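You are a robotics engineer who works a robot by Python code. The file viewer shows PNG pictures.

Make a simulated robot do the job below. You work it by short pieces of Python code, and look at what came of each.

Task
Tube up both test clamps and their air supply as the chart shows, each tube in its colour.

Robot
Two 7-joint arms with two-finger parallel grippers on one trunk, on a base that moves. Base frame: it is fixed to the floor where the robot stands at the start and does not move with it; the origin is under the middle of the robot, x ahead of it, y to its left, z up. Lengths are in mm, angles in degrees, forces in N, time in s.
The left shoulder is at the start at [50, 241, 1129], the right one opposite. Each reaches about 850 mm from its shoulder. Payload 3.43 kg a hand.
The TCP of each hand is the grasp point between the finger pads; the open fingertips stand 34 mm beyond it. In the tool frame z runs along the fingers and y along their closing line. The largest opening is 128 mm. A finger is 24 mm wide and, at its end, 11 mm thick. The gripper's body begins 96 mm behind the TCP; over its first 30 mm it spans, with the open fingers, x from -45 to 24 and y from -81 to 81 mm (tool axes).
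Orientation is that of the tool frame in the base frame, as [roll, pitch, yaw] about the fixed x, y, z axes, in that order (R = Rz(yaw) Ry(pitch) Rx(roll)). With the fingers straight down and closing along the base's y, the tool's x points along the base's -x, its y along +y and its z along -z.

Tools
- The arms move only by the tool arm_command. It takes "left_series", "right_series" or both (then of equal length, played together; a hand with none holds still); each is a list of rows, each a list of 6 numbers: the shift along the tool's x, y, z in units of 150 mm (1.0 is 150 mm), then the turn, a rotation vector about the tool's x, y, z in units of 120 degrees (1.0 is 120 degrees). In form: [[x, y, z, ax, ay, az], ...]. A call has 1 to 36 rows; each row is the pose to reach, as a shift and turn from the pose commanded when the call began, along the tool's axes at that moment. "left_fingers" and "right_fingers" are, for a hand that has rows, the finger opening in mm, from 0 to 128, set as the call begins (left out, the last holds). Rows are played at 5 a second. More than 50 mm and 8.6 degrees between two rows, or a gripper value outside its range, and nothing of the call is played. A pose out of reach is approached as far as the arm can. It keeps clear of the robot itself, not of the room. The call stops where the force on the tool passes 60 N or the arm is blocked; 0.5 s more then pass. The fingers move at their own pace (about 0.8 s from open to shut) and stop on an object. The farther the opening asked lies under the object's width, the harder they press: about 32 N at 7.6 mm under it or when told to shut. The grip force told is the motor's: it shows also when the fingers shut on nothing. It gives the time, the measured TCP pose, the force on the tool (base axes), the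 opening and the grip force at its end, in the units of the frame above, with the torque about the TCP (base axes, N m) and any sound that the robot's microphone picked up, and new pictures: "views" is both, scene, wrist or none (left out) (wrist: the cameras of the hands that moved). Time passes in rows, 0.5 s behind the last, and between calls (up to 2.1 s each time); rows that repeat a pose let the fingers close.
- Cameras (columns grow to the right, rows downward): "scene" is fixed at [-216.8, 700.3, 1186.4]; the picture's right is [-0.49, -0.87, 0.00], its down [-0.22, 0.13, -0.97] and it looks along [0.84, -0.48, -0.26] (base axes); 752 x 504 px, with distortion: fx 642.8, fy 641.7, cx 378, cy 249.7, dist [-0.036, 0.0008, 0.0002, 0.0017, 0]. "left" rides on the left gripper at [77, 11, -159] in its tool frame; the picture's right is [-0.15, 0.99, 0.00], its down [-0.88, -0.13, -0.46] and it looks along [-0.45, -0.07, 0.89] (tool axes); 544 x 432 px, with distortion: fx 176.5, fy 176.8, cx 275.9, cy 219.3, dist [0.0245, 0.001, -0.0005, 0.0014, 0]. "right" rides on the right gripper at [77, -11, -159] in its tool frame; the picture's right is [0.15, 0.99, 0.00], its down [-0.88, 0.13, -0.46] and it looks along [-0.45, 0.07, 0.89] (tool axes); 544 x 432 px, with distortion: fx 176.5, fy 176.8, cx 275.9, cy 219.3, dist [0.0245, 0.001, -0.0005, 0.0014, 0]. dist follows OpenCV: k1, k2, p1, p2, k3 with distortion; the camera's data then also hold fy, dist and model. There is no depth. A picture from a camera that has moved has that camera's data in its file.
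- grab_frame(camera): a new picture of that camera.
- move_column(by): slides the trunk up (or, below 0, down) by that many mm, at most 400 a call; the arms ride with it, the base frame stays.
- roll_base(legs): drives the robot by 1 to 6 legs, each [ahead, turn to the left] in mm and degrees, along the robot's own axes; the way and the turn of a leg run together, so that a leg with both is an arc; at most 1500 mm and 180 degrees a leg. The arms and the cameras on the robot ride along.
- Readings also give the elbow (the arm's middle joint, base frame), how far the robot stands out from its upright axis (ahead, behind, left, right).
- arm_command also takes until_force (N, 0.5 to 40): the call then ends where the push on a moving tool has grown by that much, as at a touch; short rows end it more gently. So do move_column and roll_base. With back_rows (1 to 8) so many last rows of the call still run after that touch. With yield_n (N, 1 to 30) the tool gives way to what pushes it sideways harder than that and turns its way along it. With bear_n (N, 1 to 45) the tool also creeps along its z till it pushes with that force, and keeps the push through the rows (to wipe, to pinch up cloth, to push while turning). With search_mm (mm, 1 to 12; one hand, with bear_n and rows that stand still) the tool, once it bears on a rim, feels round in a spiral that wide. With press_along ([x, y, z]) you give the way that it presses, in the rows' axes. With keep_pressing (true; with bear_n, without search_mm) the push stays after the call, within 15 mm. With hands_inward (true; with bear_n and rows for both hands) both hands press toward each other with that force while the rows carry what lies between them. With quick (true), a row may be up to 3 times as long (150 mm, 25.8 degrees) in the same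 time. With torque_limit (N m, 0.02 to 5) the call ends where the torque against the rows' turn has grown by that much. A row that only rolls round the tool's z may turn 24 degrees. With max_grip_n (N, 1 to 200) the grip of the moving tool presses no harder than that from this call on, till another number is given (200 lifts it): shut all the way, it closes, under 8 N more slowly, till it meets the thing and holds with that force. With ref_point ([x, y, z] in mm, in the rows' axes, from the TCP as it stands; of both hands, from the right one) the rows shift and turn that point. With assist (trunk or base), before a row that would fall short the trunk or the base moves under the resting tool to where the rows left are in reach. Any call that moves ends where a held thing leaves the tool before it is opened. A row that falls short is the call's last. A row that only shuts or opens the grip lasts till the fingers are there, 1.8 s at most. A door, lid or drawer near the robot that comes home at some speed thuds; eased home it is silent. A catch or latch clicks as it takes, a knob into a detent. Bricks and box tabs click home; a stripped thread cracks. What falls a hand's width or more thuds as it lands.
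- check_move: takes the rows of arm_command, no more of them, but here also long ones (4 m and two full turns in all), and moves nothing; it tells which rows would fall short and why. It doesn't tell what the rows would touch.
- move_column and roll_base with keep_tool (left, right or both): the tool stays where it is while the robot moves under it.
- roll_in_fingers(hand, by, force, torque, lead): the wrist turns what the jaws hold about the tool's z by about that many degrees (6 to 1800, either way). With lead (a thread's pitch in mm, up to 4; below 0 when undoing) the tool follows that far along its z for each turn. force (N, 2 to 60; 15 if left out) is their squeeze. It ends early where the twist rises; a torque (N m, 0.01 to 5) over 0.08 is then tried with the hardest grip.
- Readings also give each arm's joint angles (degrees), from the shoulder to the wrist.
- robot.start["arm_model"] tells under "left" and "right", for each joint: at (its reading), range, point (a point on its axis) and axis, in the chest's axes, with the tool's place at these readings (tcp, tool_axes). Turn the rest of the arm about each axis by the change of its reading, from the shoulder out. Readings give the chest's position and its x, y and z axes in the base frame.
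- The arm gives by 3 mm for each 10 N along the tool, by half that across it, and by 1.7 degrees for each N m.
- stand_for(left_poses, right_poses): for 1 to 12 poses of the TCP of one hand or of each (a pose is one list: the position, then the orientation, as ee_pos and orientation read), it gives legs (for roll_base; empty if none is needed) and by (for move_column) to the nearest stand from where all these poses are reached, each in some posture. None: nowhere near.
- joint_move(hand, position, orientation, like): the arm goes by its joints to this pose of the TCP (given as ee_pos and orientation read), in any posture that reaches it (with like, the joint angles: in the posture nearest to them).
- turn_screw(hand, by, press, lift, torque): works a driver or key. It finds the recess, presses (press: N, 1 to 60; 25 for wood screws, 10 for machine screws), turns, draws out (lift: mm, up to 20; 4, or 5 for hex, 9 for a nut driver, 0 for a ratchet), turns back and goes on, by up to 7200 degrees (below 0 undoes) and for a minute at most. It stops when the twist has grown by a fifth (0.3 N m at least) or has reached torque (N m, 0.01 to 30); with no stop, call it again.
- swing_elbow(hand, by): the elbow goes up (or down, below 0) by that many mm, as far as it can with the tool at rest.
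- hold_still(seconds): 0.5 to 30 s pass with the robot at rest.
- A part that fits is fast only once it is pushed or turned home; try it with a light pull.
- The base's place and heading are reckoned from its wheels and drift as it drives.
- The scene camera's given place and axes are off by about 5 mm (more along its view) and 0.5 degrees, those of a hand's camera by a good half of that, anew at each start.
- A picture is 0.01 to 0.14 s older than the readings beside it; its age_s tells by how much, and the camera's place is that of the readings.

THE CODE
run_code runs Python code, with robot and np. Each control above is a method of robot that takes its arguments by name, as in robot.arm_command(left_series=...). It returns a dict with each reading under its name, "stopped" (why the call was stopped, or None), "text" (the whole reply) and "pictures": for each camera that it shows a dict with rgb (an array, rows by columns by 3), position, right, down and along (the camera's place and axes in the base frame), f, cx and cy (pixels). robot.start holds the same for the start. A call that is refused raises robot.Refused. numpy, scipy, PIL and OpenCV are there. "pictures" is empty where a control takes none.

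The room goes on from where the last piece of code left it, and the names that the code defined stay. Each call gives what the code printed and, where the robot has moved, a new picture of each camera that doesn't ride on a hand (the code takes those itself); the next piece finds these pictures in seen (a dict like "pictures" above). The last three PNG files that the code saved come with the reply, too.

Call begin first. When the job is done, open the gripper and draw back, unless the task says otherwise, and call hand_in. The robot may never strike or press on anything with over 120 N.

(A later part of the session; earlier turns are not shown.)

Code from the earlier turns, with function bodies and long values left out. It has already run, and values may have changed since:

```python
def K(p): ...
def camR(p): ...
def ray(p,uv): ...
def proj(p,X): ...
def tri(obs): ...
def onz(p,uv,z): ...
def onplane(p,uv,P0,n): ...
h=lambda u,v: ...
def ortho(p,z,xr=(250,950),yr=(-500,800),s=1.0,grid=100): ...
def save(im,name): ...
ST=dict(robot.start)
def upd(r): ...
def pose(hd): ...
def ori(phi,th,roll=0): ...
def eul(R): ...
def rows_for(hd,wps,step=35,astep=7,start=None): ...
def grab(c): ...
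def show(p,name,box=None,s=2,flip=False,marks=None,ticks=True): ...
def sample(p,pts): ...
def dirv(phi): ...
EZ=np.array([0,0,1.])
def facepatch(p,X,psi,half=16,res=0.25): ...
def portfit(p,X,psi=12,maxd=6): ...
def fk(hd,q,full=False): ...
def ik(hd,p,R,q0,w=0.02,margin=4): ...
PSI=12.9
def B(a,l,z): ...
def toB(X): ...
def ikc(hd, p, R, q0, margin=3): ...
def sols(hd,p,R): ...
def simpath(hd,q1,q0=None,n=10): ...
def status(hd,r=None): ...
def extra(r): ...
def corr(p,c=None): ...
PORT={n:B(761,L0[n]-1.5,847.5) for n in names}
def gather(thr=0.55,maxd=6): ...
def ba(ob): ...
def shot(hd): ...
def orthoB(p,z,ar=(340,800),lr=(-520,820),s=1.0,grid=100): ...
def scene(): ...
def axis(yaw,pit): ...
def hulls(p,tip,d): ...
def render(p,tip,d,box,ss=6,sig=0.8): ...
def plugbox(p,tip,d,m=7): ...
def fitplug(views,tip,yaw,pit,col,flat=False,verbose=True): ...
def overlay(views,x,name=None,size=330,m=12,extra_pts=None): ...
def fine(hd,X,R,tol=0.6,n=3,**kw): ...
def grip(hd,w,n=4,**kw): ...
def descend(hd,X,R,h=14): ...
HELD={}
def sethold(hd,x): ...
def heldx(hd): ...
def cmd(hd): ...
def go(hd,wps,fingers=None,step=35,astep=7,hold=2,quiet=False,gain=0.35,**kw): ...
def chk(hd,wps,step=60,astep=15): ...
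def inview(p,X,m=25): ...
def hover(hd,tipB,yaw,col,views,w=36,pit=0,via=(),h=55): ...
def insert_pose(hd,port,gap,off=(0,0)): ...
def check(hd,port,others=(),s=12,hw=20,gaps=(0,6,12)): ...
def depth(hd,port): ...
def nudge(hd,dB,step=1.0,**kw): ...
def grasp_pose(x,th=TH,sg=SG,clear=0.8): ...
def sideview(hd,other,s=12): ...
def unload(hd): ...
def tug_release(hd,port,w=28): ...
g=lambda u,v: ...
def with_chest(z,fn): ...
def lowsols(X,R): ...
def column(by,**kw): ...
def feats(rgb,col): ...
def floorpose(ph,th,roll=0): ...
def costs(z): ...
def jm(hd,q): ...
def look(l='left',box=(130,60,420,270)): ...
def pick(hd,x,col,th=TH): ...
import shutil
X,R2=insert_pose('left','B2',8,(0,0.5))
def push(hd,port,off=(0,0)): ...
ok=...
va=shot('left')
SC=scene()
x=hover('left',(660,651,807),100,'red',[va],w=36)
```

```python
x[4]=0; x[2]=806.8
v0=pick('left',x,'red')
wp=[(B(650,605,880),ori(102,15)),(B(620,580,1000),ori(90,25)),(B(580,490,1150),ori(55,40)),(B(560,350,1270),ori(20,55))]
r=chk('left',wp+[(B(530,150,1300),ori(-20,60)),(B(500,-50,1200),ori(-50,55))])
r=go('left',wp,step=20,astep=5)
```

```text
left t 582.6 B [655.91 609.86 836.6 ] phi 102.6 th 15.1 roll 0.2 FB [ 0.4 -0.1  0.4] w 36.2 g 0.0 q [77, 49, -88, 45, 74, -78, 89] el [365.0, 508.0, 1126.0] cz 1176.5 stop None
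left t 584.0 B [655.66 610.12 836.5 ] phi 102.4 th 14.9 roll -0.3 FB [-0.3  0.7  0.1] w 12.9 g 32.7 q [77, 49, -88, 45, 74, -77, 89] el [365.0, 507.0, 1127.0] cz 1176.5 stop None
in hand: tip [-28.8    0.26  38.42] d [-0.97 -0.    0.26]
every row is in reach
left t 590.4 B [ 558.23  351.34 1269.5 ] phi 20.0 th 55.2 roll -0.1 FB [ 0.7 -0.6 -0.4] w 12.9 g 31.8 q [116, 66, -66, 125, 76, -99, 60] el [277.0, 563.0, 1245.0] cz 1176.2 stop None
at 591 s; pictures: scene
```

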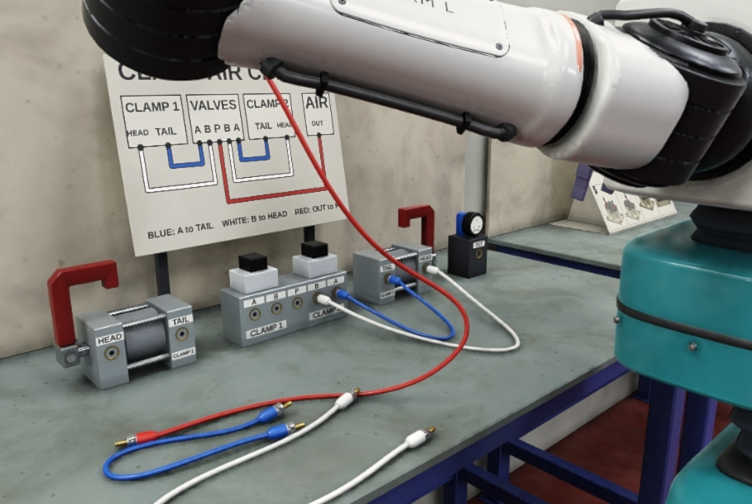

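```python
r=go('left',[(B(560,150,1300),ori(-15,60)),(B(550,-80,1230),ori(-45,55))],step=16,astep=4)
vr=shot('right'); SC=scene(); show(SC,'a.png',box=(100,150,640,504),s=2)
```

```text
left t 597.4 B [ 549.4   -81.82 1232.1 ] phi -45.0 th 54.9 roll 0.2 FB [ 0.   0.1 -0.5] w 12.9 g 32.6 q [105, 18, -70, 104, 80, -64, 36] el [440.0, 364.0, 1260.0] cz 1172.9 stop None
at 597 s; pictures: scene, a.png
```

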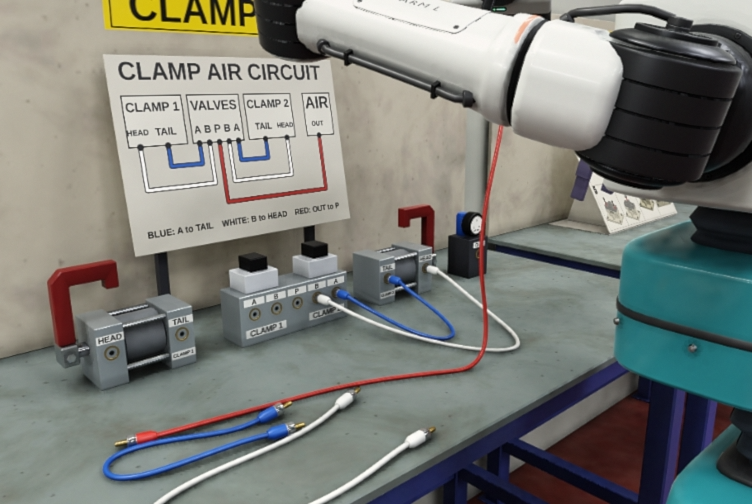

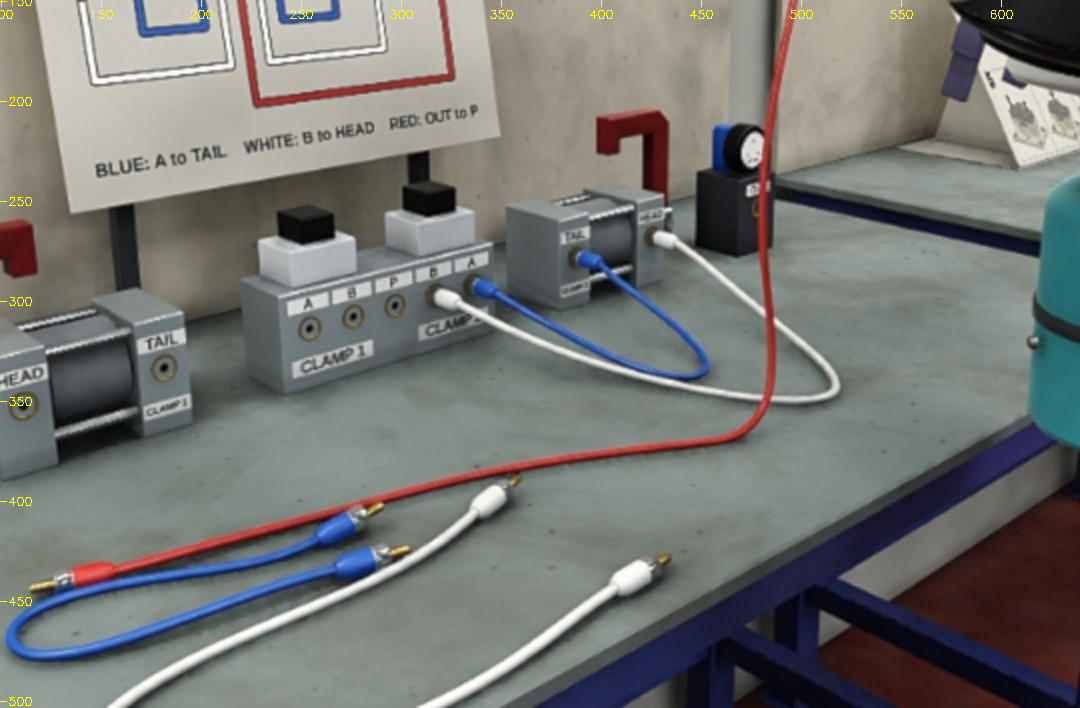

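```python
wp=[(B(570,-200,1120),ori(-45,45)),(B(570,-230,990),ori(-45,32)),(B(550,-215,852),ori(-45,17))]
r=chk('left',wp)
r=go('right',[(B(520,-470,1060),ori(40,25))],quiet=True)
r=go('left',wp,step=14,astep=3)
vr=shot('right'); SC=scene(); save(orthoB(SC,803,ar=(280,800)),'a.png')
```

```text
left hand would fall short: row 6, 7, 8, 9 (row 6: the arm would meet the robot's body; short by 6.0 mm and 1.0 degrees; no clear posture reaches the last pose from here; it does with the tool turned by [-11.0, -11.0, 0.0] degrees about the base axes; with assist the robot looks for a place from which the rows are in reach)
!! off target [ 19.03 -13.6  140.7 ]
left t 603.7 B [ 569.03 -228.6   992.7 ] phi -45.3 th 32.6 roll 0.2 FB [-0.5 -0.1 -0.1] w 12.9 g 32.6 q [91, -18, -88, 64, 76, -62, 27] el [438.0, 174.0, 1183.0] cz 1175.3 stop None
   >> left hand out of reach, approached as far as the arm can: row 22 (row 22: the arm would meet the robot's body; short by 4.0 mm and 0.0 degrees)
at 604 s; pictures: scene, a.png
```

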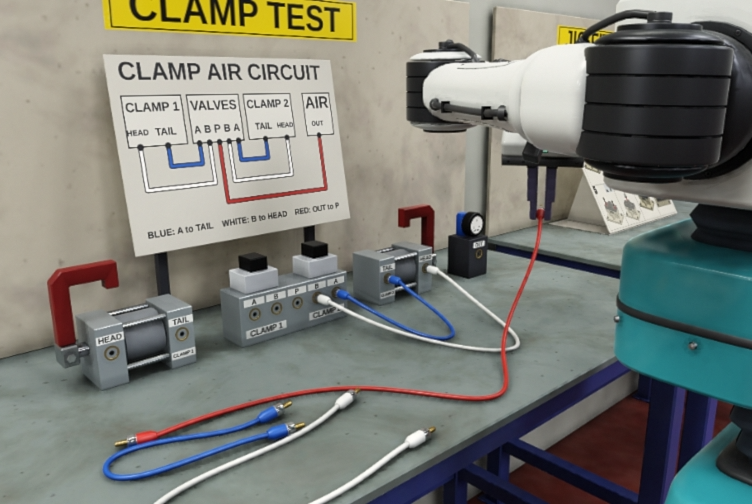

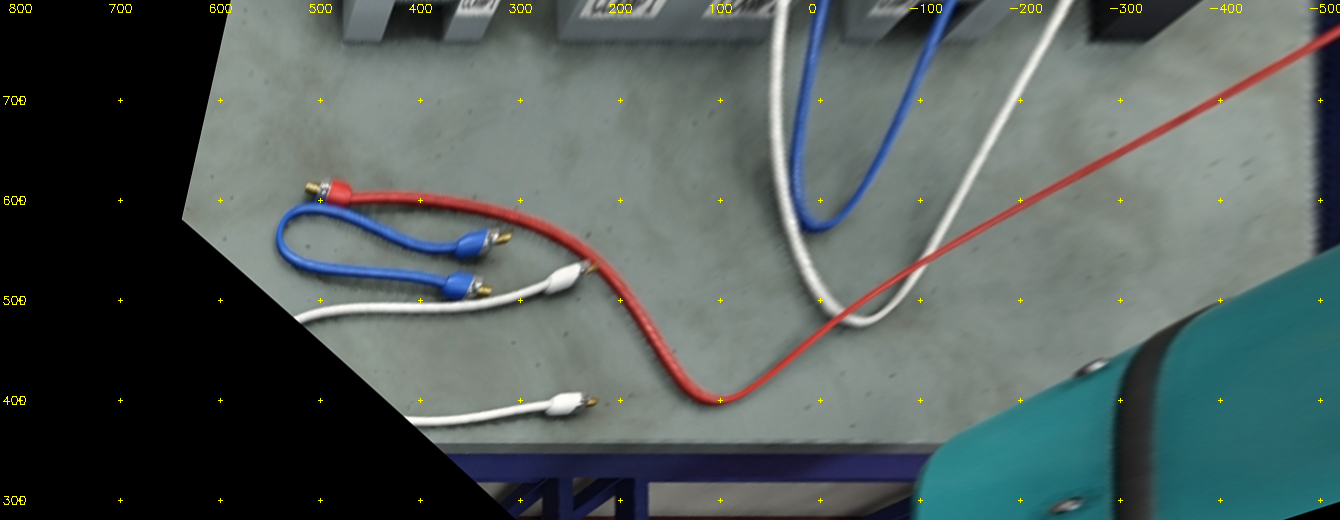

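```python
for X,o in (((600,-265,838),(-48,46)),((590,-245,838),(-48,45)),((580,-225,838),(-48,42))):
    wp=[(B(X[0],X[1],930),ori(*o)),(B(*X),ori(*o))]; r=chk('left',wp,step=30,astep=6)
    if 'every row' in r['text']: break
else: wp=None
if wp:
    print(X); r=go('left',[wp[0],(wp[1][0]+10*EZ,wp[1][1])],step=12,astep=3)
SC=scene(); save(orthoB(SC,803,ar=(280,800)),'a.png')
```

```text
left hand would fall short: row 3, 4, 5, 6, 7 (row 3: the arm would meet the robot's body; short by 26.0 mm and 4.0 degrees; no clear posture reaches the last pose from here; it does with the base 100.0 mm ahead and 0.0 to the left and the trunk moved by -150.0; it does with the tool turned by [-11.0, -10.0, 0.0] degrees about the base axes; with assist the robot looks for a place from which the rows are in reach)
every row is in reach
(590, -245, 838)
left t 606.7 B [ 589.42 -245.28  849.  ] phi -47.9 th 45.0 roll -0.1 FB [ 0.1 -0.2  0.6] w 12.9 g 32.1 q [73, -16, -100, 58, 58, -35, 29] el [428.0, 181.0, 1086.0] cz 1177.2 stop None
at 607 s; pictures: scene, a.png
```

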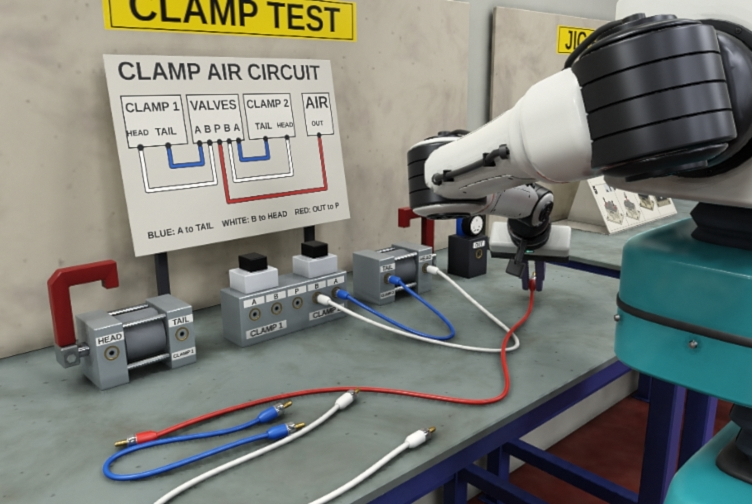

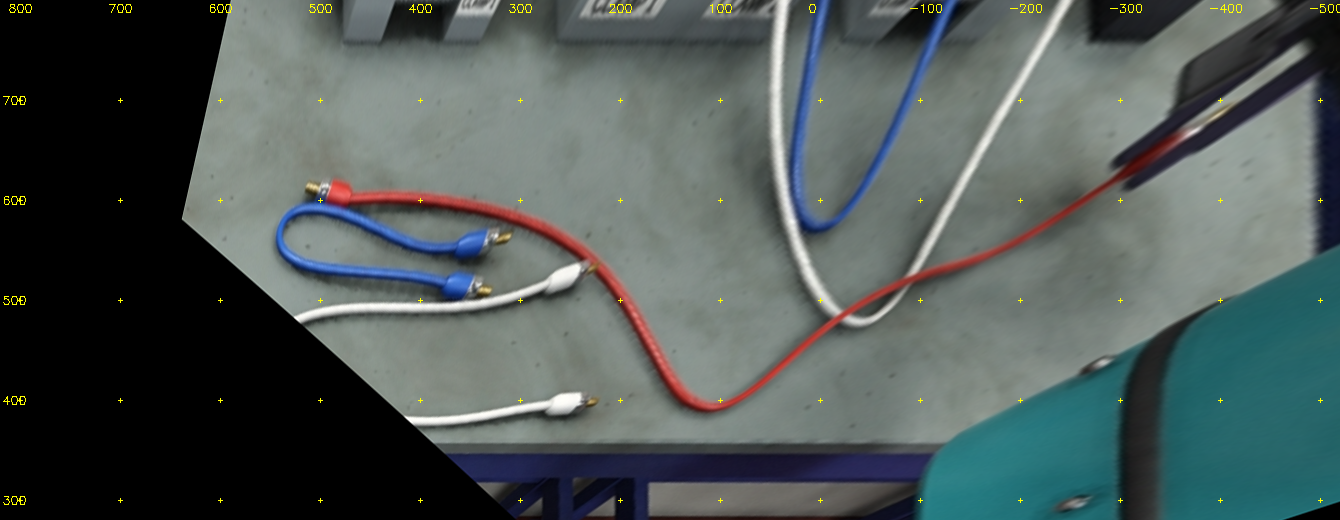

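```python
R=ori(-48,45)
r=go('left',[(B(590,-245,835),R)],step=3,until_force=4)
grip('left',36)
r=go('left',[(B(585,-235,900),R),(B(580,0,1030),ori(-25,30)),(B(580,330,1030),ori(13,15))],step=30)
r=go('right',[(B(600,-310,930),ori(13,15))],fingers=70)
va=shot('right'); SC=scene(); save(np.hstack([orthoB(va,807,(520,700),(-380,-180),2.5,20),orthoB(SC,803,(350,800),(-520,560),1,100)]),'b.png')
```

```text
left t 608.3 B [ 591.13 -244.54  838.9 ] phi -47.9 th 44.9 roll -0.1 FB [-0.7  0.1  0.4] w 12.9 g 32.3 q [72, -17, -101, 56, 58, -34, 28] el [423.0, 178.0, 1081.0] cz 1177.2 stop None
left t 609.7 B [ 590.81 -244.57  838.9 ] phi -47.9 th 44.9 roll -0.1 FB [0.  0.  0.4] w 35.8 g 0.0 q [71, -17, -101, 56, 58, -34, 28] el [423.0, 178.0, 1081.0] cz 1177.2 stop None
left t 614.9 B [ 577.09  329.79 1030.8 ] phi 13.1 th 14.8 roll -0.2 FB [ 0.3 -0.1 -1. ] w 35.8 g 0.0 q [100, 61, -86, 111, 88, -91, 51] el [316.0, 549.0, 1205.0] cz 1174.1 stop None
right t 616.8 B [ 599.89 -312.    928.5 ] phi 12.9 th 14.6 roll 0.1 FB [ 0.5 -0.5 -0.1] w 70.1 g 0.1 q [85, 67, -88, 103, 79, -76, 37] el [286.0, -472.0, 1167.0] cz 1176.7 stop None
at 617 s; pictures: scene, b.png
```

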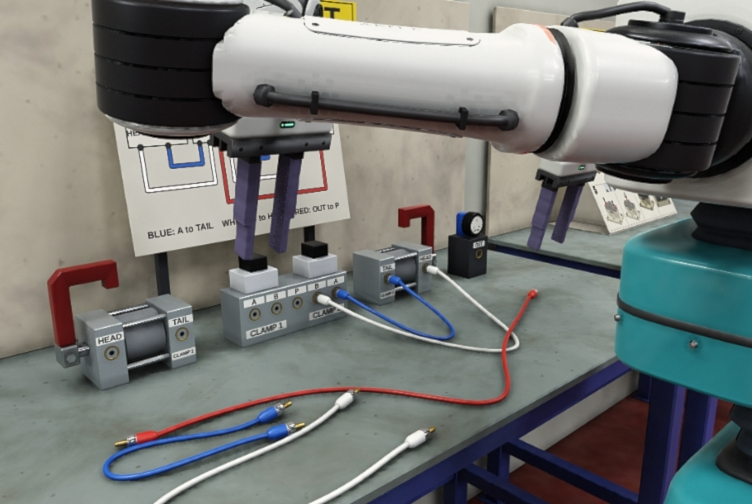

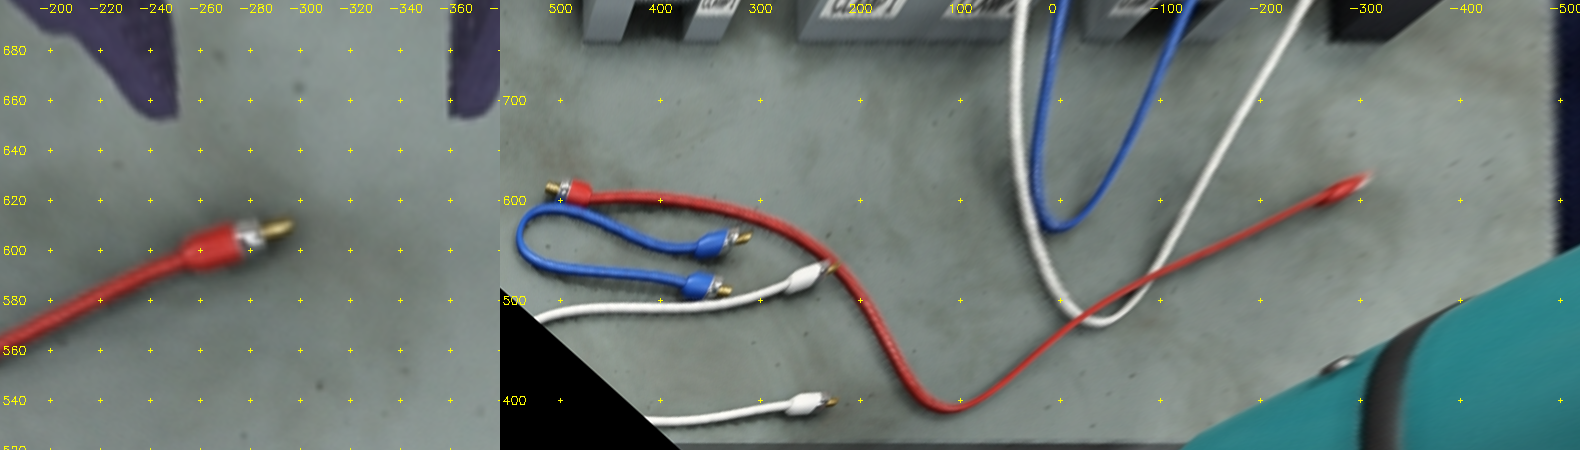

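```python
x=hover('right',(610,-297,807),-62,'red',[va,SC],w=36)
```

```text
red tipB [ 610.64 -296.74  806.9 ] yaw -59.8 pitch 0.5 z of body 806.7
right t 619.4 B [ 600.28 -259.67  891.7 ] phi -59.8 th 15.5 roll -0.2 FB [-0.1  0.1 -0.2] w 35.5 g 0.1 q [82, 47, -90, 96, 71, -93, 122] el [367.0, -410.0, 1144.0] cz 1175.0 stop None
red tipB [ 609.91 -296.53  808.  ] yaw -59.4 pitch 0.8 z of body 807.6
at 619 s; pictures: scene, a.png
```

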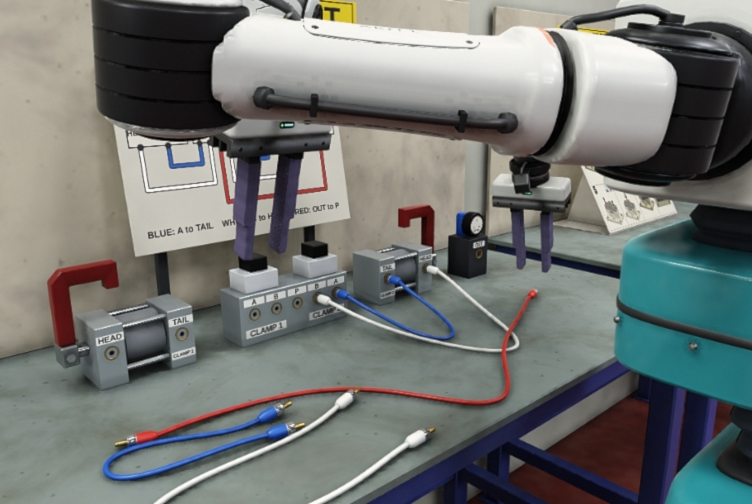

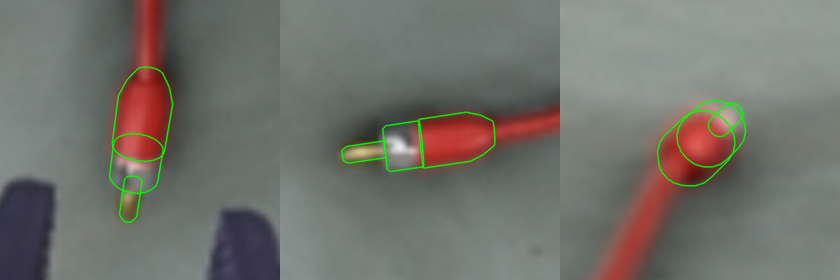

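```python
x[4]=0; x[2]=806.8
v0=pick('right',x,'red')
p,R=cmd('right'); X,R2=insert_pose('right','OUT',30)
r=go('right',[(p+B(0,-5,40),R),(B(630,-310,880),ori(-20,15)),(X,R2)],step=12,astep=4)
wp=[(B(600,100,990),ori(-30,35)),(B(630,-110,935),ori(-55,55))]; r=chk('left',wp)
if 'every row' in r['text']: r=go('left',wp,fingers=100)
v,vo=sideview('right','left'); shutil.copy('a.png','b.png')
uv,sc,Y=portfit(v,PORT['OUT'],PSI,4); print(toB(Y-PORT['OUT']),sc)
X,R2=insert_pose('right','OUT',8,(0,0.5)); r=go('right',[(X,R2)],step=8,until_force=5)
vs=check('right','OUT',['left'],s=14)
```

```text
right t 622.1 B [ 598.59 -258.97  836.  ] phi -59.2 th 14.9 roll 0.0 FB [-0.3  0.1 -0.2] w 35.5 g 0.1 q [76, 47, -91, 94, 67, -87, 122] el [369.0, -409.0, 1123.0] cz 1175.0 stop None
right t 623.7 B [ 598.49 -258.95  836.  ] phi -59.2 th 14.9 roll 0.0 FB [-0.3 -0.7 -0.5] w 13.0 g 31.8 q [76, 47, -91, 94, 67, -87, 122] el [369.0, -409.0, 1123.0] cz 1175.0 stop None
in hand: tip [-29.47  -0.27  38.34] d [-0.97 -0.    0.26]
right t 628.9 B [ 691.47 -301.38  878.  ] phi 12.8 th 15.5 roll -0.1 FB [ 0.4  0.7 -0.1] w 13.0 g 32.3 q [82, 51, -90, 78, 78, -70, 30] el [356.0, -419.0, 1144.0] cz 1174.5 stop None
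every row is in reach
left t 632.8 B [ 631.32 -108.48  936.2 ] phi -54.8 th 55.1 roll 0.1 FB [-0.2 -0.5 -0.5] w 100.5 g 0.1 q [76, 15, -90, 86, 70, -31, 8] el [445.0, 349.0, 1098.0] cz 1172.5 stop None
right pred tip, back [269.81 222.74 274.76 193.25]
left pred tip, back [288.67 190.81 269.84 191.11]
[-0.    0.25  0.  ] 0.3782796561717987
right t 634.4 B [ 714.1  -303.79  879.7 ] phi 12.9 th 14.9 roll -0.2 FB [0.4 0.4 0. ] w 13.0 g 32.2 q [82, 46, -90, 70, 80, -70, 25] el [373.0, -406.0, 1144.0] cz 1174.3 stop None
right port seen-pred [ 0.    0.75 -0.25] 0.36 pred tip px [268.95 224.2 ]
left port seen-pred [ 0.  -2.5  0. ] 0.36 pred tip px [297.27 191.3 ]
at 635 s; pictures: scene, b.png, a.png
```

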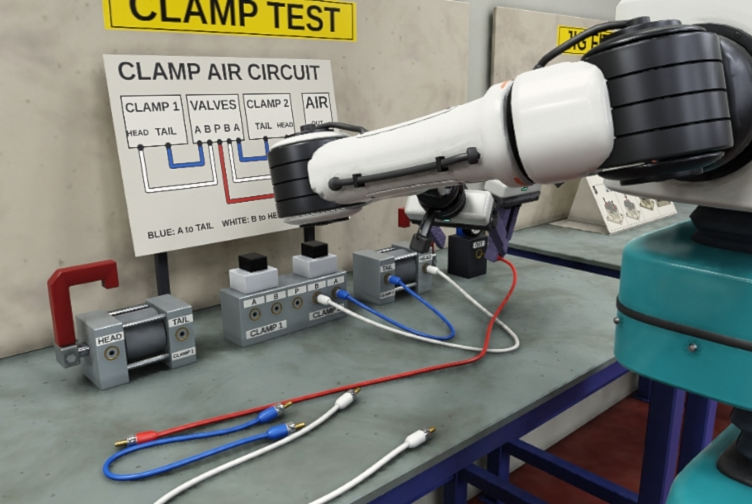

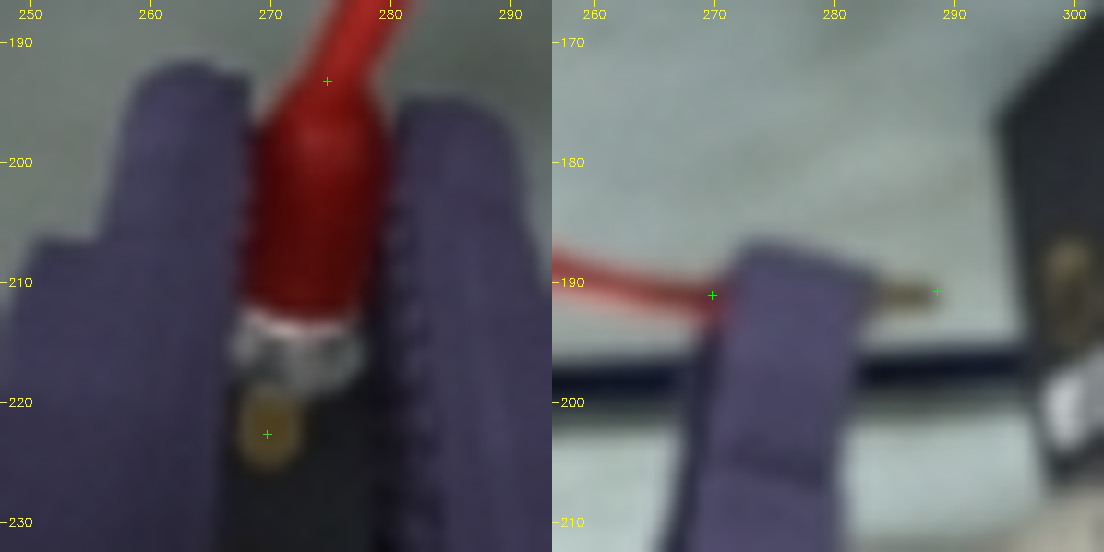

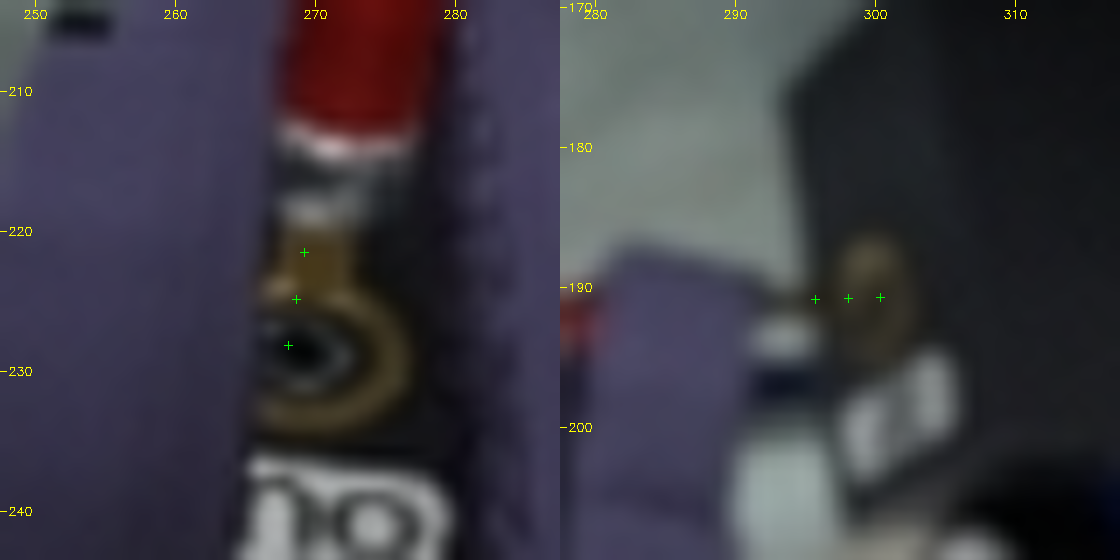

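```python
ok=push('right','OUT',(0,0.2)); print(ok)
if ok: ok=tug_release('right','OUT')
```

```text
right t 637.1 B [ 726.41 -302.92  879.  ] phi 12.9 th 14.5 roll -0.2 FB [-3.9 -1.2 -0.2] w 13.0 g 31.5 q [82, 44, -89, 65, 81, -70, 23] el [382.0, -391.0, 1141.0] cz 1174.3 stop None
  tip vs port (depth, left, up) [3.73 1.05 0.16]
right t 640.3 B [ 736.17 -303.3   878.7 ] phi 13.0 th 13.8 roll -0.1 FB [-14.6  -1.1   2.2] w 13.0 g 32.0 q [82, 41, -88, 60, 82, -71, 20] el [396.0, -384.0, 1141.0] cz 1175.0 stop None
   >> heard: snap
  tip vs port (depth, left, up) [13.12  0.73 -0.6 ]
True
right t 642.0 B [ 735.75 -303.31  878.3 ] phi 13.0 th 14.6 roll -0.3 FB [-0.4 -1.3 -1.5] w 13.0 g 32.0 q [82, 42, -88, 62, 81, -70, 21] el [389.0, -386.0, 1142.0] cz 1174.6 stop None
  tip vs port (depth, left, up) [13.13  0.65 -0.47]
right t 643.6 B [ 735.83 -303.43  878.8 ] phi 13.0 th 15.1 roll -0.0 FB [ 5.  -2.1 -4. ] w 13.0 g 31.8 q [82, 42, -88, 63, 81, -70, 22] el [387.0, -389.0, 1141.0] cz 1174.8 stop None
  tip vs port (depth, left, up) [13.46  0.67  0.37]
pull force 4.965309224803619 moved 0.3322158504853956
right t 644.7 B [ 735.95 -303.36  878.9 ] phi 12.8 th 14.9 roll -0.2 FB [ 2.1 -1.8 -1.6] w 13.0 g 31.3 q [82, 42, -88, 62, 81, -70, 22] el [388.0, -388.0, 1143.0] cz 1174.8 stop None
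right t 645.6 B [ 736.05 -303.38  879.  ] phi 12.9 th 14.8 roll -0.2 FB [ 0.2 -0.4 -2. ] w 13.0 g 31.8 q [82, 42, -88, 62, 81, -70, 21] el [388.0, -388.0, 1143.0] cz 1174.7 stop None
right t 647.0 B [ 735.6  -302.66  881.5 ] phi 12.9 th 14.8 roll -0.2 FB [-0.1  0.1 -0.1] w 28.0 g 0.0 q [82, 42, -88, 62, 81, -70, 21] el [388.0, -388.0, 1144.0] cz 1174.7 stop None
right t 649.0 B [ 695.71 -302.55  944.8 ] phi 12.9 th 14.8 roll -0.2 FB [-0.3 -0.7  0.4] w 28.0 g 0.0 q [88, 51, -87, 78, 81, -78, 28] el [358.0, -423.0, 1171.0] cz 1178.0 stop None
at 649 s; pictures: scene
```

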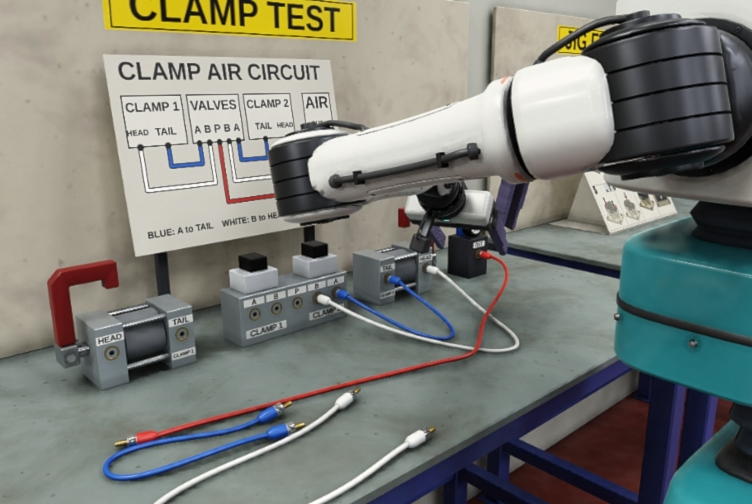

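```python
r=go('right',[(B(600,-330,1020),ori(13,15))],quiet=True)
r=go('left',[(B(600,100,990),ori(-30,35)),(B(600,300,980),ori(30,15)),(B(600,430,910),ori(70,15))],fingers=80,quiet=True)
va=shot('left'); SC=scene(); save(orthoB(va,805,(470,680),(200,560),3,20),'b.png')
```

```text
at 655 s; pictures: scene, b.png
```

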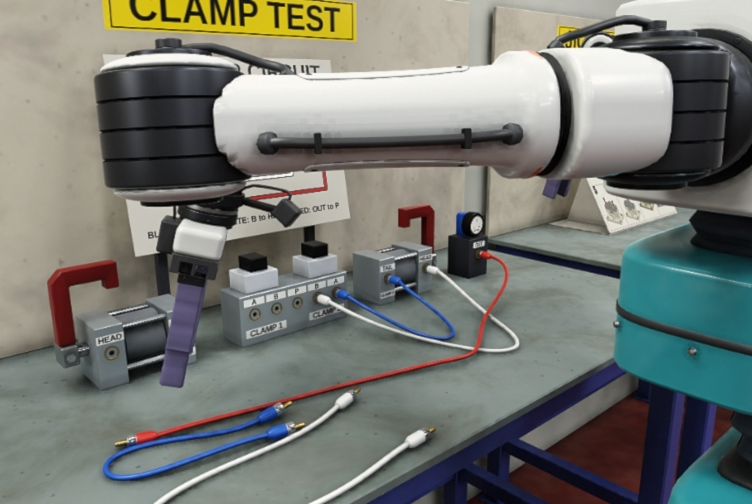

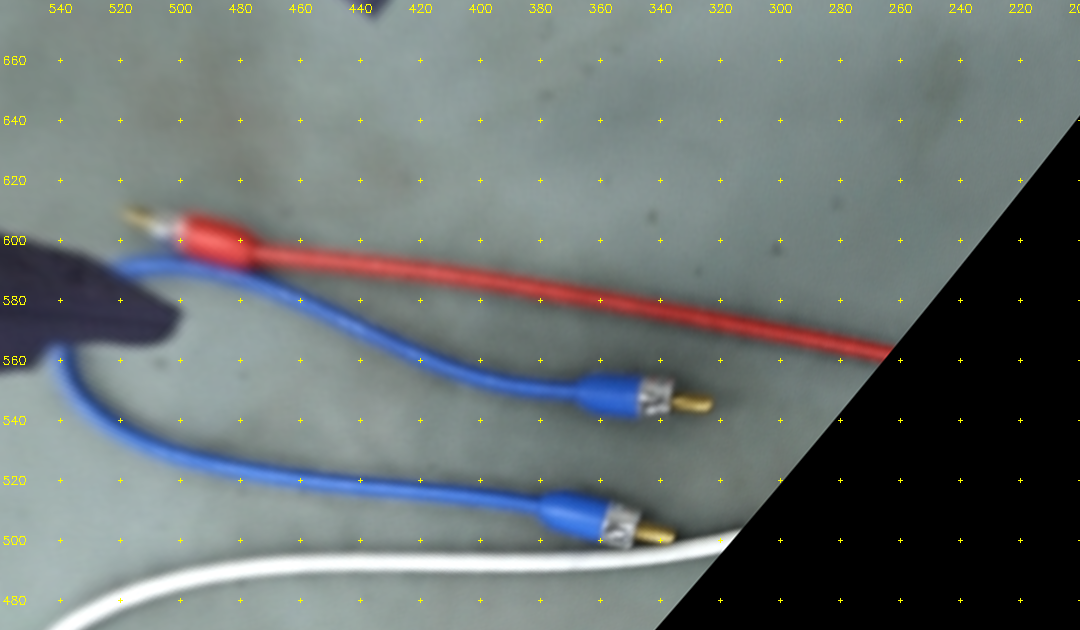

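```python
R=ori(95.5,0)
r=go('left',[(B(589,403,875),R)],fingers=20,step=20)
r=go('left',[(B(589,403,852),R)],quiet=True)
r=go('left',[(B(589,403,834.5),R)],step=3,until_force=5)
assert pose('left')[0][2]<837
grip('left',0,n=7,max_grip_n=14)
if 4<ST['left_gripper_width']<8:
    r=go('left',[(B(592,400,840),R),(B(650,330,840),ori(85,0))],step=10,astep=3)
SC=scene(); v=shot('left'); save(np.vstack([orthoB(SC,803,ar=(330,800)),]),'a.png')
```

```text
left t 656.6 B [588.49 401.96 875.7 ] phi 95.7 th 0.1 roll 0.0 FB [-0.2 -0.7  0.1] w 20.2 g 0.0 q [82, 59, -89, 91, 85, -84, 115] el [322.0, 540.0, 1146.0] cz 1171.9 stop None
left t 659.2 B [588.36 402.71 835.7 ] phi 95.6 th 0.2 roll 0.0 FB [ 0.1  0.1 -0.1] w 20.2 g 0.1 q [77, 58, -90, 89, 83, -79, 114] el [327.0, 539.0, 1129.0] cz 1171.9 stop None
left t 661.8 B [588.36 402.71 835.7 ] phi 95.6 th 0.2 roll 0.0 FB [-0.2 -1.1  0.5] w 5.4 g 12.9 q [77, 58, -90, 89, 83, -79, 114] el [327.0, 539.0, 1129.0] cz 1171.9 stop None
left t 664.6 B [649.2  329.28 839.8 ] phi 85.0 th 0.0 roll 0.0 FB [ 0.9 -0.  -0.4] w 5.4 g 13.1 q [79, 41, -89, 74, 84, -81, 106] el [389.0, 478.0, 1125.0] cz 1172.0 stop None
at 665 s; pictures: scene, a.png
```

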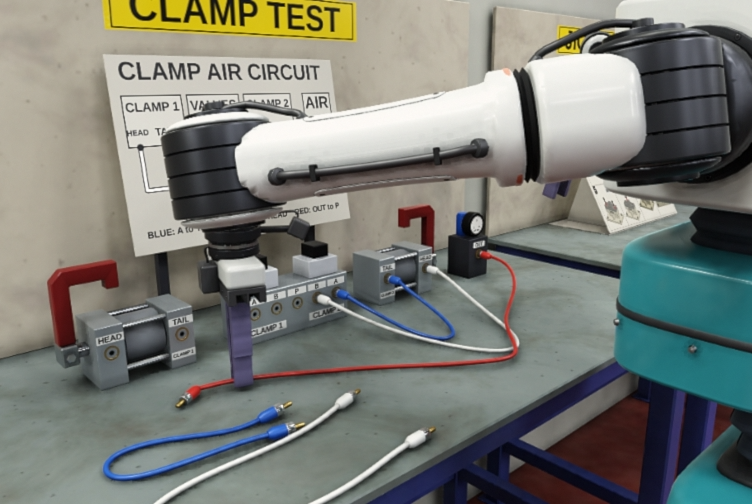

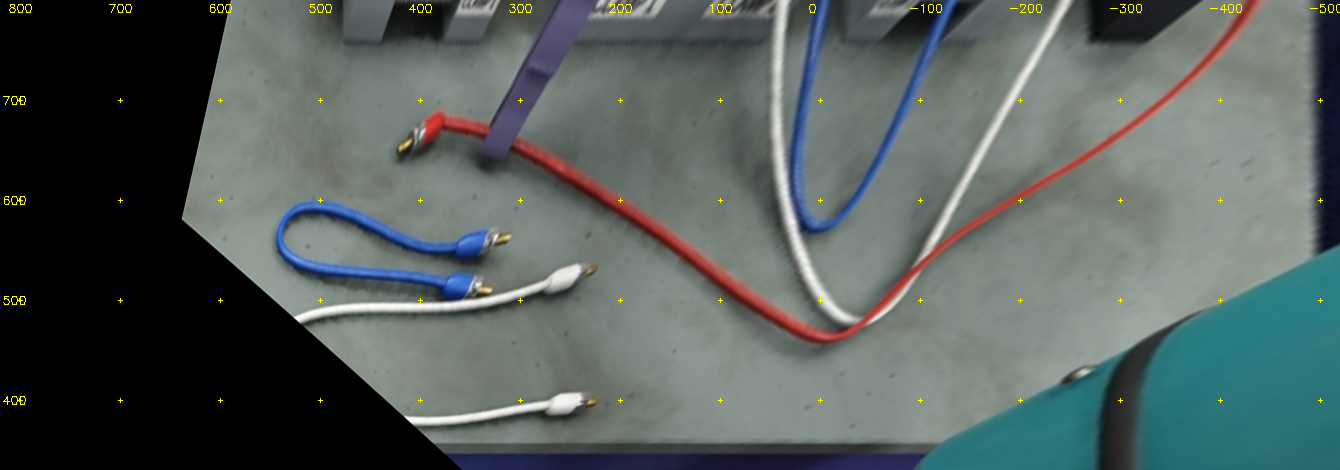

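```python
R=ori(80,0)
r=go('left',[(B(605,285,839),R),(B(600,280,836.5),R)],step=8,astep=3)
grip('left',24)
r=go('left',[(B(600,280,890),R),(B(620,310,910),ori(40,15))],fingers=70,max_grip_n=200)
va=shot('left'); SC=scene(); save(orthoB(va,807,(540,720),(240,460),3,20),'b.png')
```

```text
left t 666.8 B [600.14 281.73 836.7 ] phi 80.1 th -0.2 roll 0.1 FB [0.  1.  0.4] w 5.4 g 13.4 q [79, 43, -92, 90, 82, -81, 115] el [388.0, 485.0, 1126.0] cz 1169.9 stop None
left t 668.4 B [600.56 281.74 836.7 ] phi 79.8 th -0.1 roll -0.0 FB [-0.7  0.1  0.2] w 24.6 g 0.1 q [79, 43, -92, 90, 82, -81, 114] el [385.0, 487.0, 1124.0] cz 1169.9 stop None
left t 670.7 B [619.08 309.3  911.  ] phi 39.9 th 14.9 roll -0.1 FB [-0.2  0.1 -0.4] w 69.8 g 0.1 q [87, 49, -93, 102, 73, -83, 81] el [367.0, 509.0, 1161.0] cz 1173.1 stop None
at 671 s; pictures: scene, b.png
```

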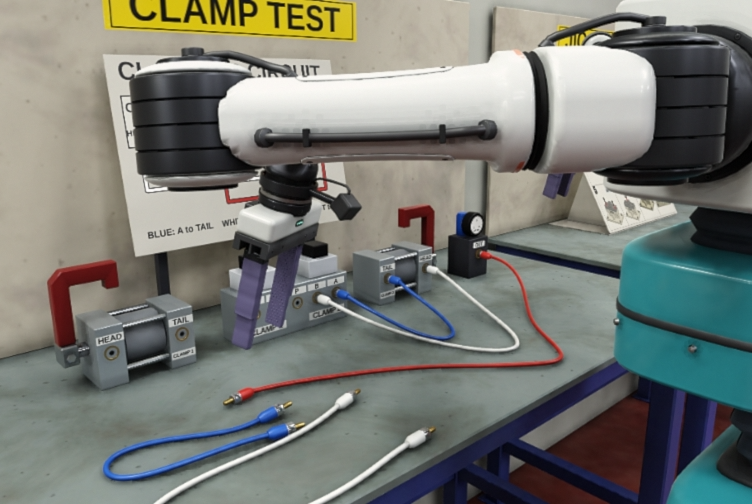

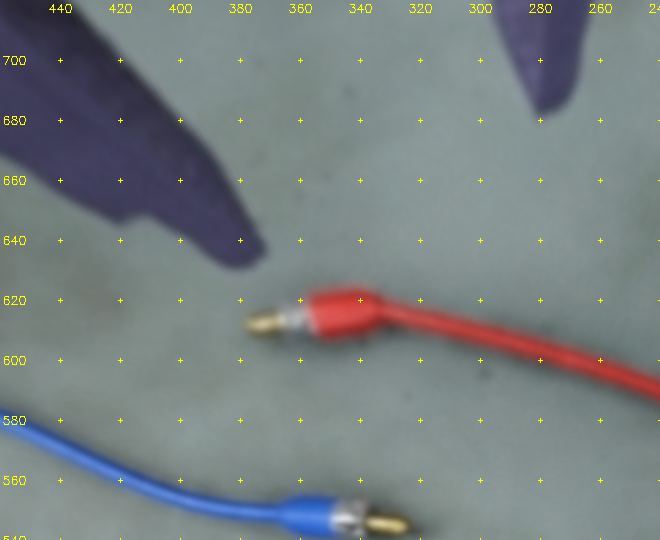

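```python
x=hover('left',(612,378,807),110,'red',[va,SC],w=36)
```

```text
red tipB [612.   377.17 806.36] yaw 108.6 pitch -1.6 z of body 807.3
left t 673.2 B [615.69 339.31 890.4 ] phi 108.6 th 13.6 roll -0.0 FB [0.2 0.2 0.1] w 35.8 g 0.1 q [83, 42, -90, 86, 77, -96, 140] el [394.0, 479.0, 1146.0] cz 1175.0 stop None
red tipB [611.41 377.2  806.8 ] yaw 109.6 pitch -1.0 z of body 807.3
at 673 s; pictures: scene, a.png
```

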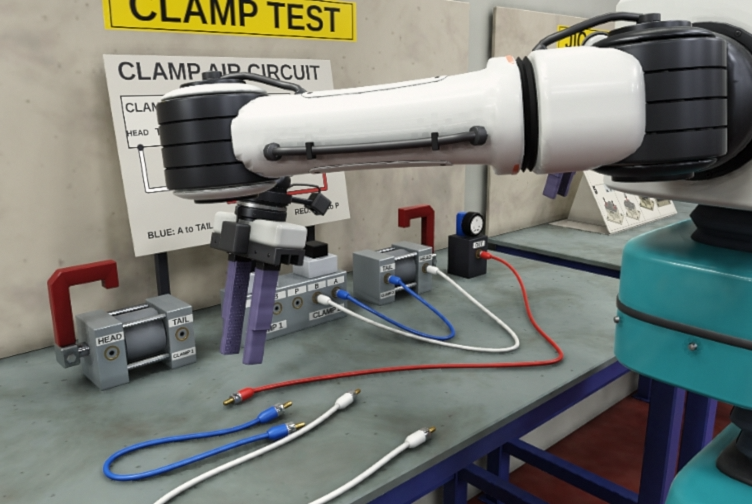

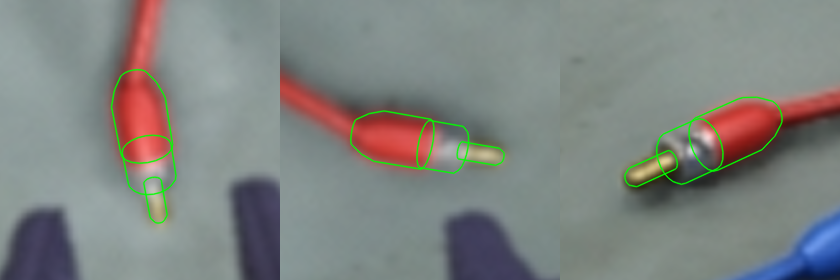

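```python
x[4]=0; x[2]=806.8
v0=pick('left',x,'red')
p,R=cmd('left'); X,R2=insert_pose('left','P',25)
r=go('left',[(p+B(0,0,35),R),(B(640,250,878),ori(55,15)),(X,R2)],step=14,astep=4.5)
r=go('right',[(B(600,-160,990),ori(40,30)),(B(660,20,935),ori(68,45))],fingers=100)
v,vo=sideview('left','right'); shutil.copy('a.png','b.png')
X,R2=insert_pose('left','P',8,(0.3,0.5)); r=go('left',[(X,R2)],step=8,until_force=5)
vs=check('left','P',['right'],s=14)
```

```text
left t 676.1 B [615.01 339.47 837.2 ] phi 109.4 th 14.9 roll 0.1 FB [-0.2 -0.4 -1.4] w 35.8 g 0.1 q [78, 40, -92, 82, 72, -91, 141] el [394.0, 470.0, 1121.0] cz 1175.0 stop None
left t 677.7 B [615.11 339.44 837.2 ] phi 109.4 th 14.9 roll 0.1 FB [-0.7  1.  -0.2] w 12.9 g 32.5 q [78, 40, -92, 82, 72, -91, 141] el [396.0, 467.0, 1124.0] cz 1175.0 stop None
in hand: tip [-28.92  -0.27  38.62] d [-0.97  0.    0.26]
left t 683.4 B [697.86 155.63 878.5 ] phi 12.9 th 15.3 roll -0.2 FB [-0.2  0.2  0.2] w 12.9 g 32.2 q [84, 22, -94, 75, 74, -74, 56] el [443.0, 386.0, 1144.0] cz 1174.8 stop None
right t 686.2 B [660.26  19.69 935.8 ] phi 68.0 th 45.3 roll 0.2 FB [0.1 0.6 0.3] w 100.0 g 0.0 q [78, 38, -87, 98, 75, -42, 7] el [399.0, -367.0, 1119.0] cz 1172.4 stop None
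left pred tip, back [281.49 222.58 276.74 193.39]
right pred tip, back [276.86 200.38 297.83 197.4 ]
left t 687.5 B [716.53 156.07 879.9 ] phi 12.7 th 15.1 roll 0.0 FB [-0.2 -0.3  0.6] w 12.8 g 32.3 q [84, 19, -93, 69, 75, -74, 52] el [447.0, 371.0, 1144.0] cz 1172.4 stop None
left port seen-pred [ 0.   -0.25 -0.75] 0.35 pred tip px [281.26 223.53]
right port seen-pred [-0.    0.25  0.25] 0.42 pred tip px [269.65 201.95]
at 687 s; pictures: scene, b.png, a.png
```

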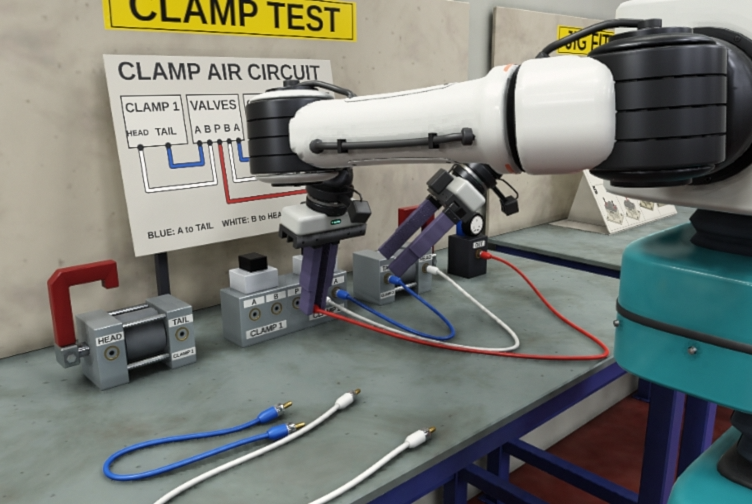

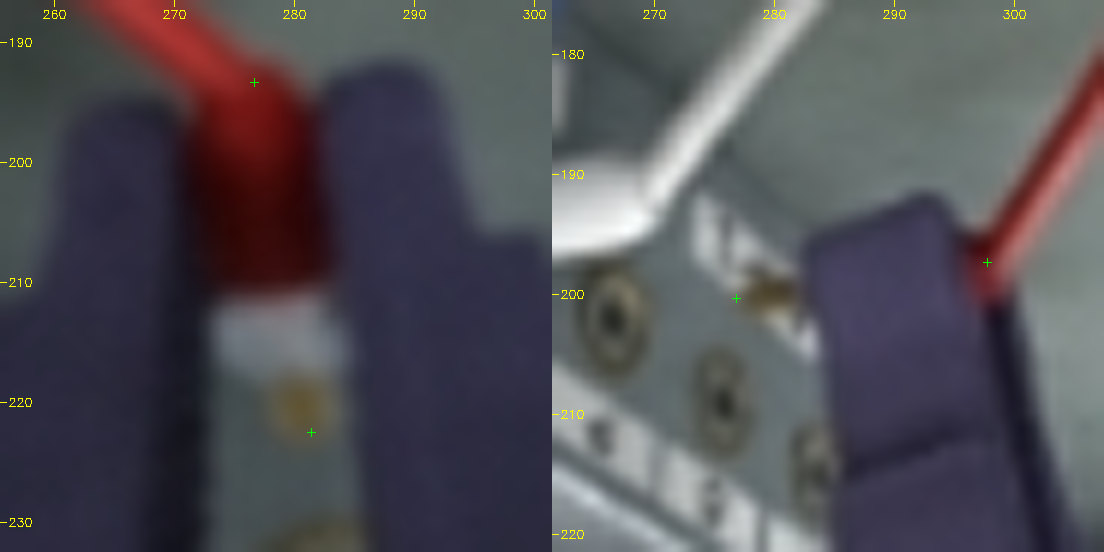

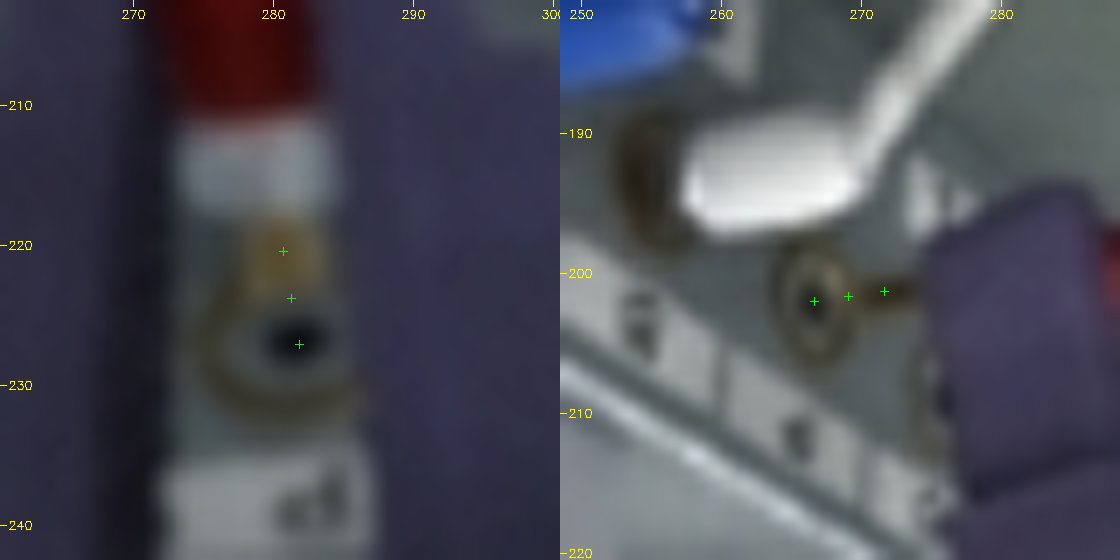

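```python
ok=push('left','P',(0,0)); print(ok)
if ok: ok=tug_release('left','P',w=26)
if ok:
    r=go('right',[(B(600,-160,990),ori(40,30)),(B(560,-330,1020),ori(13,15))],quiet=True)
    r=go('left',[(B(600,300,960),ori(0,15)),(B(540,380,930),ori(-40,15))],fingers=70)
    va=shot('left'); SC=scene(); save(orthoB(SC,803,ar=(330,800)),'a.png'); save(orthoB(va,805,(350,650),(200,600),2.5,20),'b.png')
```

```text
left t 690.0 B [728.75 157.48 879.5 ] phi 12.7 th 14.5 roll 0.1 FB [-4.5 -0.1 -1.2] w 12.8 g 32.5 q [84, 17, -92, 63, 76, -74, 48] el [449.0, 357.0, 1140.0] cz 1172.4 stop None
  tip vs port (depth, left, up) [ 4.61  1.5  -0.04]
left t 693.2 B [738.18 156.55 880.2 ] phi 12.8 th 13.9 roll 0.2 FB [-15.4   2.2   1.6] w 12.8 g 32.4 q [84, 15, -92, 58, 77, -74, 46] el [454.0, 346.0, 1140.0] cz 1170.9 stop None
   >> heard: snap
  tip vs port (depth, left, up) [13.72  0.71  0.27]
True
left t 694.9 B [737.45 156.51 879.8 ] phi 12.9 th 15.0 roll 0.0 FB [-0.7  0.5  0.2] w 12.8 g 32.4 q [84, 16, -93, 60, 77, -73, 47] el [452.0, 351.0, 1144.0] cz 1173.4 stop None
  tip vs port (depth, left, up) [13.57  0.6   0.59]
left t 696.5 B [737.26 156.56 879.6 ] phi 12.7 th 15.6 roll -0.0 FB [ 6.2 -2.4 -1.2] w 12.8 g 32.0 q [84, 16, -93, 62, 76, -73, 48] el [454.0, 356.0, 1142.0] cz 1173.4 stop None
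  tip vs port (depth, left, up) [13.69  0.51  0.79]
pull force 6.2101737656511125 moved 0.11502949707024612
left t 697.6 B [737.45 156.51 879.8 ] phi 12.7 th 15.0 roll 0.0 FB [ 0.1 -0.4  0.2] w 12.8 g 31.7 q [84, 16, -93, 61, 76, -73, 47] el [452.0, 351.0, 1146.0] cz 1173.4 stop None
left t 699.0 B [737.43 156.42 879.8 ] phi 12.7 th 15.0 roll 0.0 FB [-0.1  0.8 -0.2] w 25.6 g 0.0 q [84, 16, -93, 61, 76, -73, 47] el [452.0, 351.0, 1146.0] cz 1173.4 stop None
left t 700.9 B [697.32 157.29 946.1 ] phi 12.8 th 15.1 roll 0.1 FB [0.5 0.4 0.4] w 25.6 g 0.1 q [90, 23, -90, 77, 78, -81, 55] el [445.0, 390.0, 1172.0] cz 1173.4 stop None
left t 706.6 B [539.1  380.24 930.4 ] phi -40.2 th 15.1 roll 0.0 FB [0.8 0.6 0. ] w 70.1 g 0.1 q [88, 76, -90, 111, 94, -74, -19] el [244.0, 583.0, 1166.0] cz 1168.0 stop None
at 707 s; pictures: scene, a.png, b.png
```

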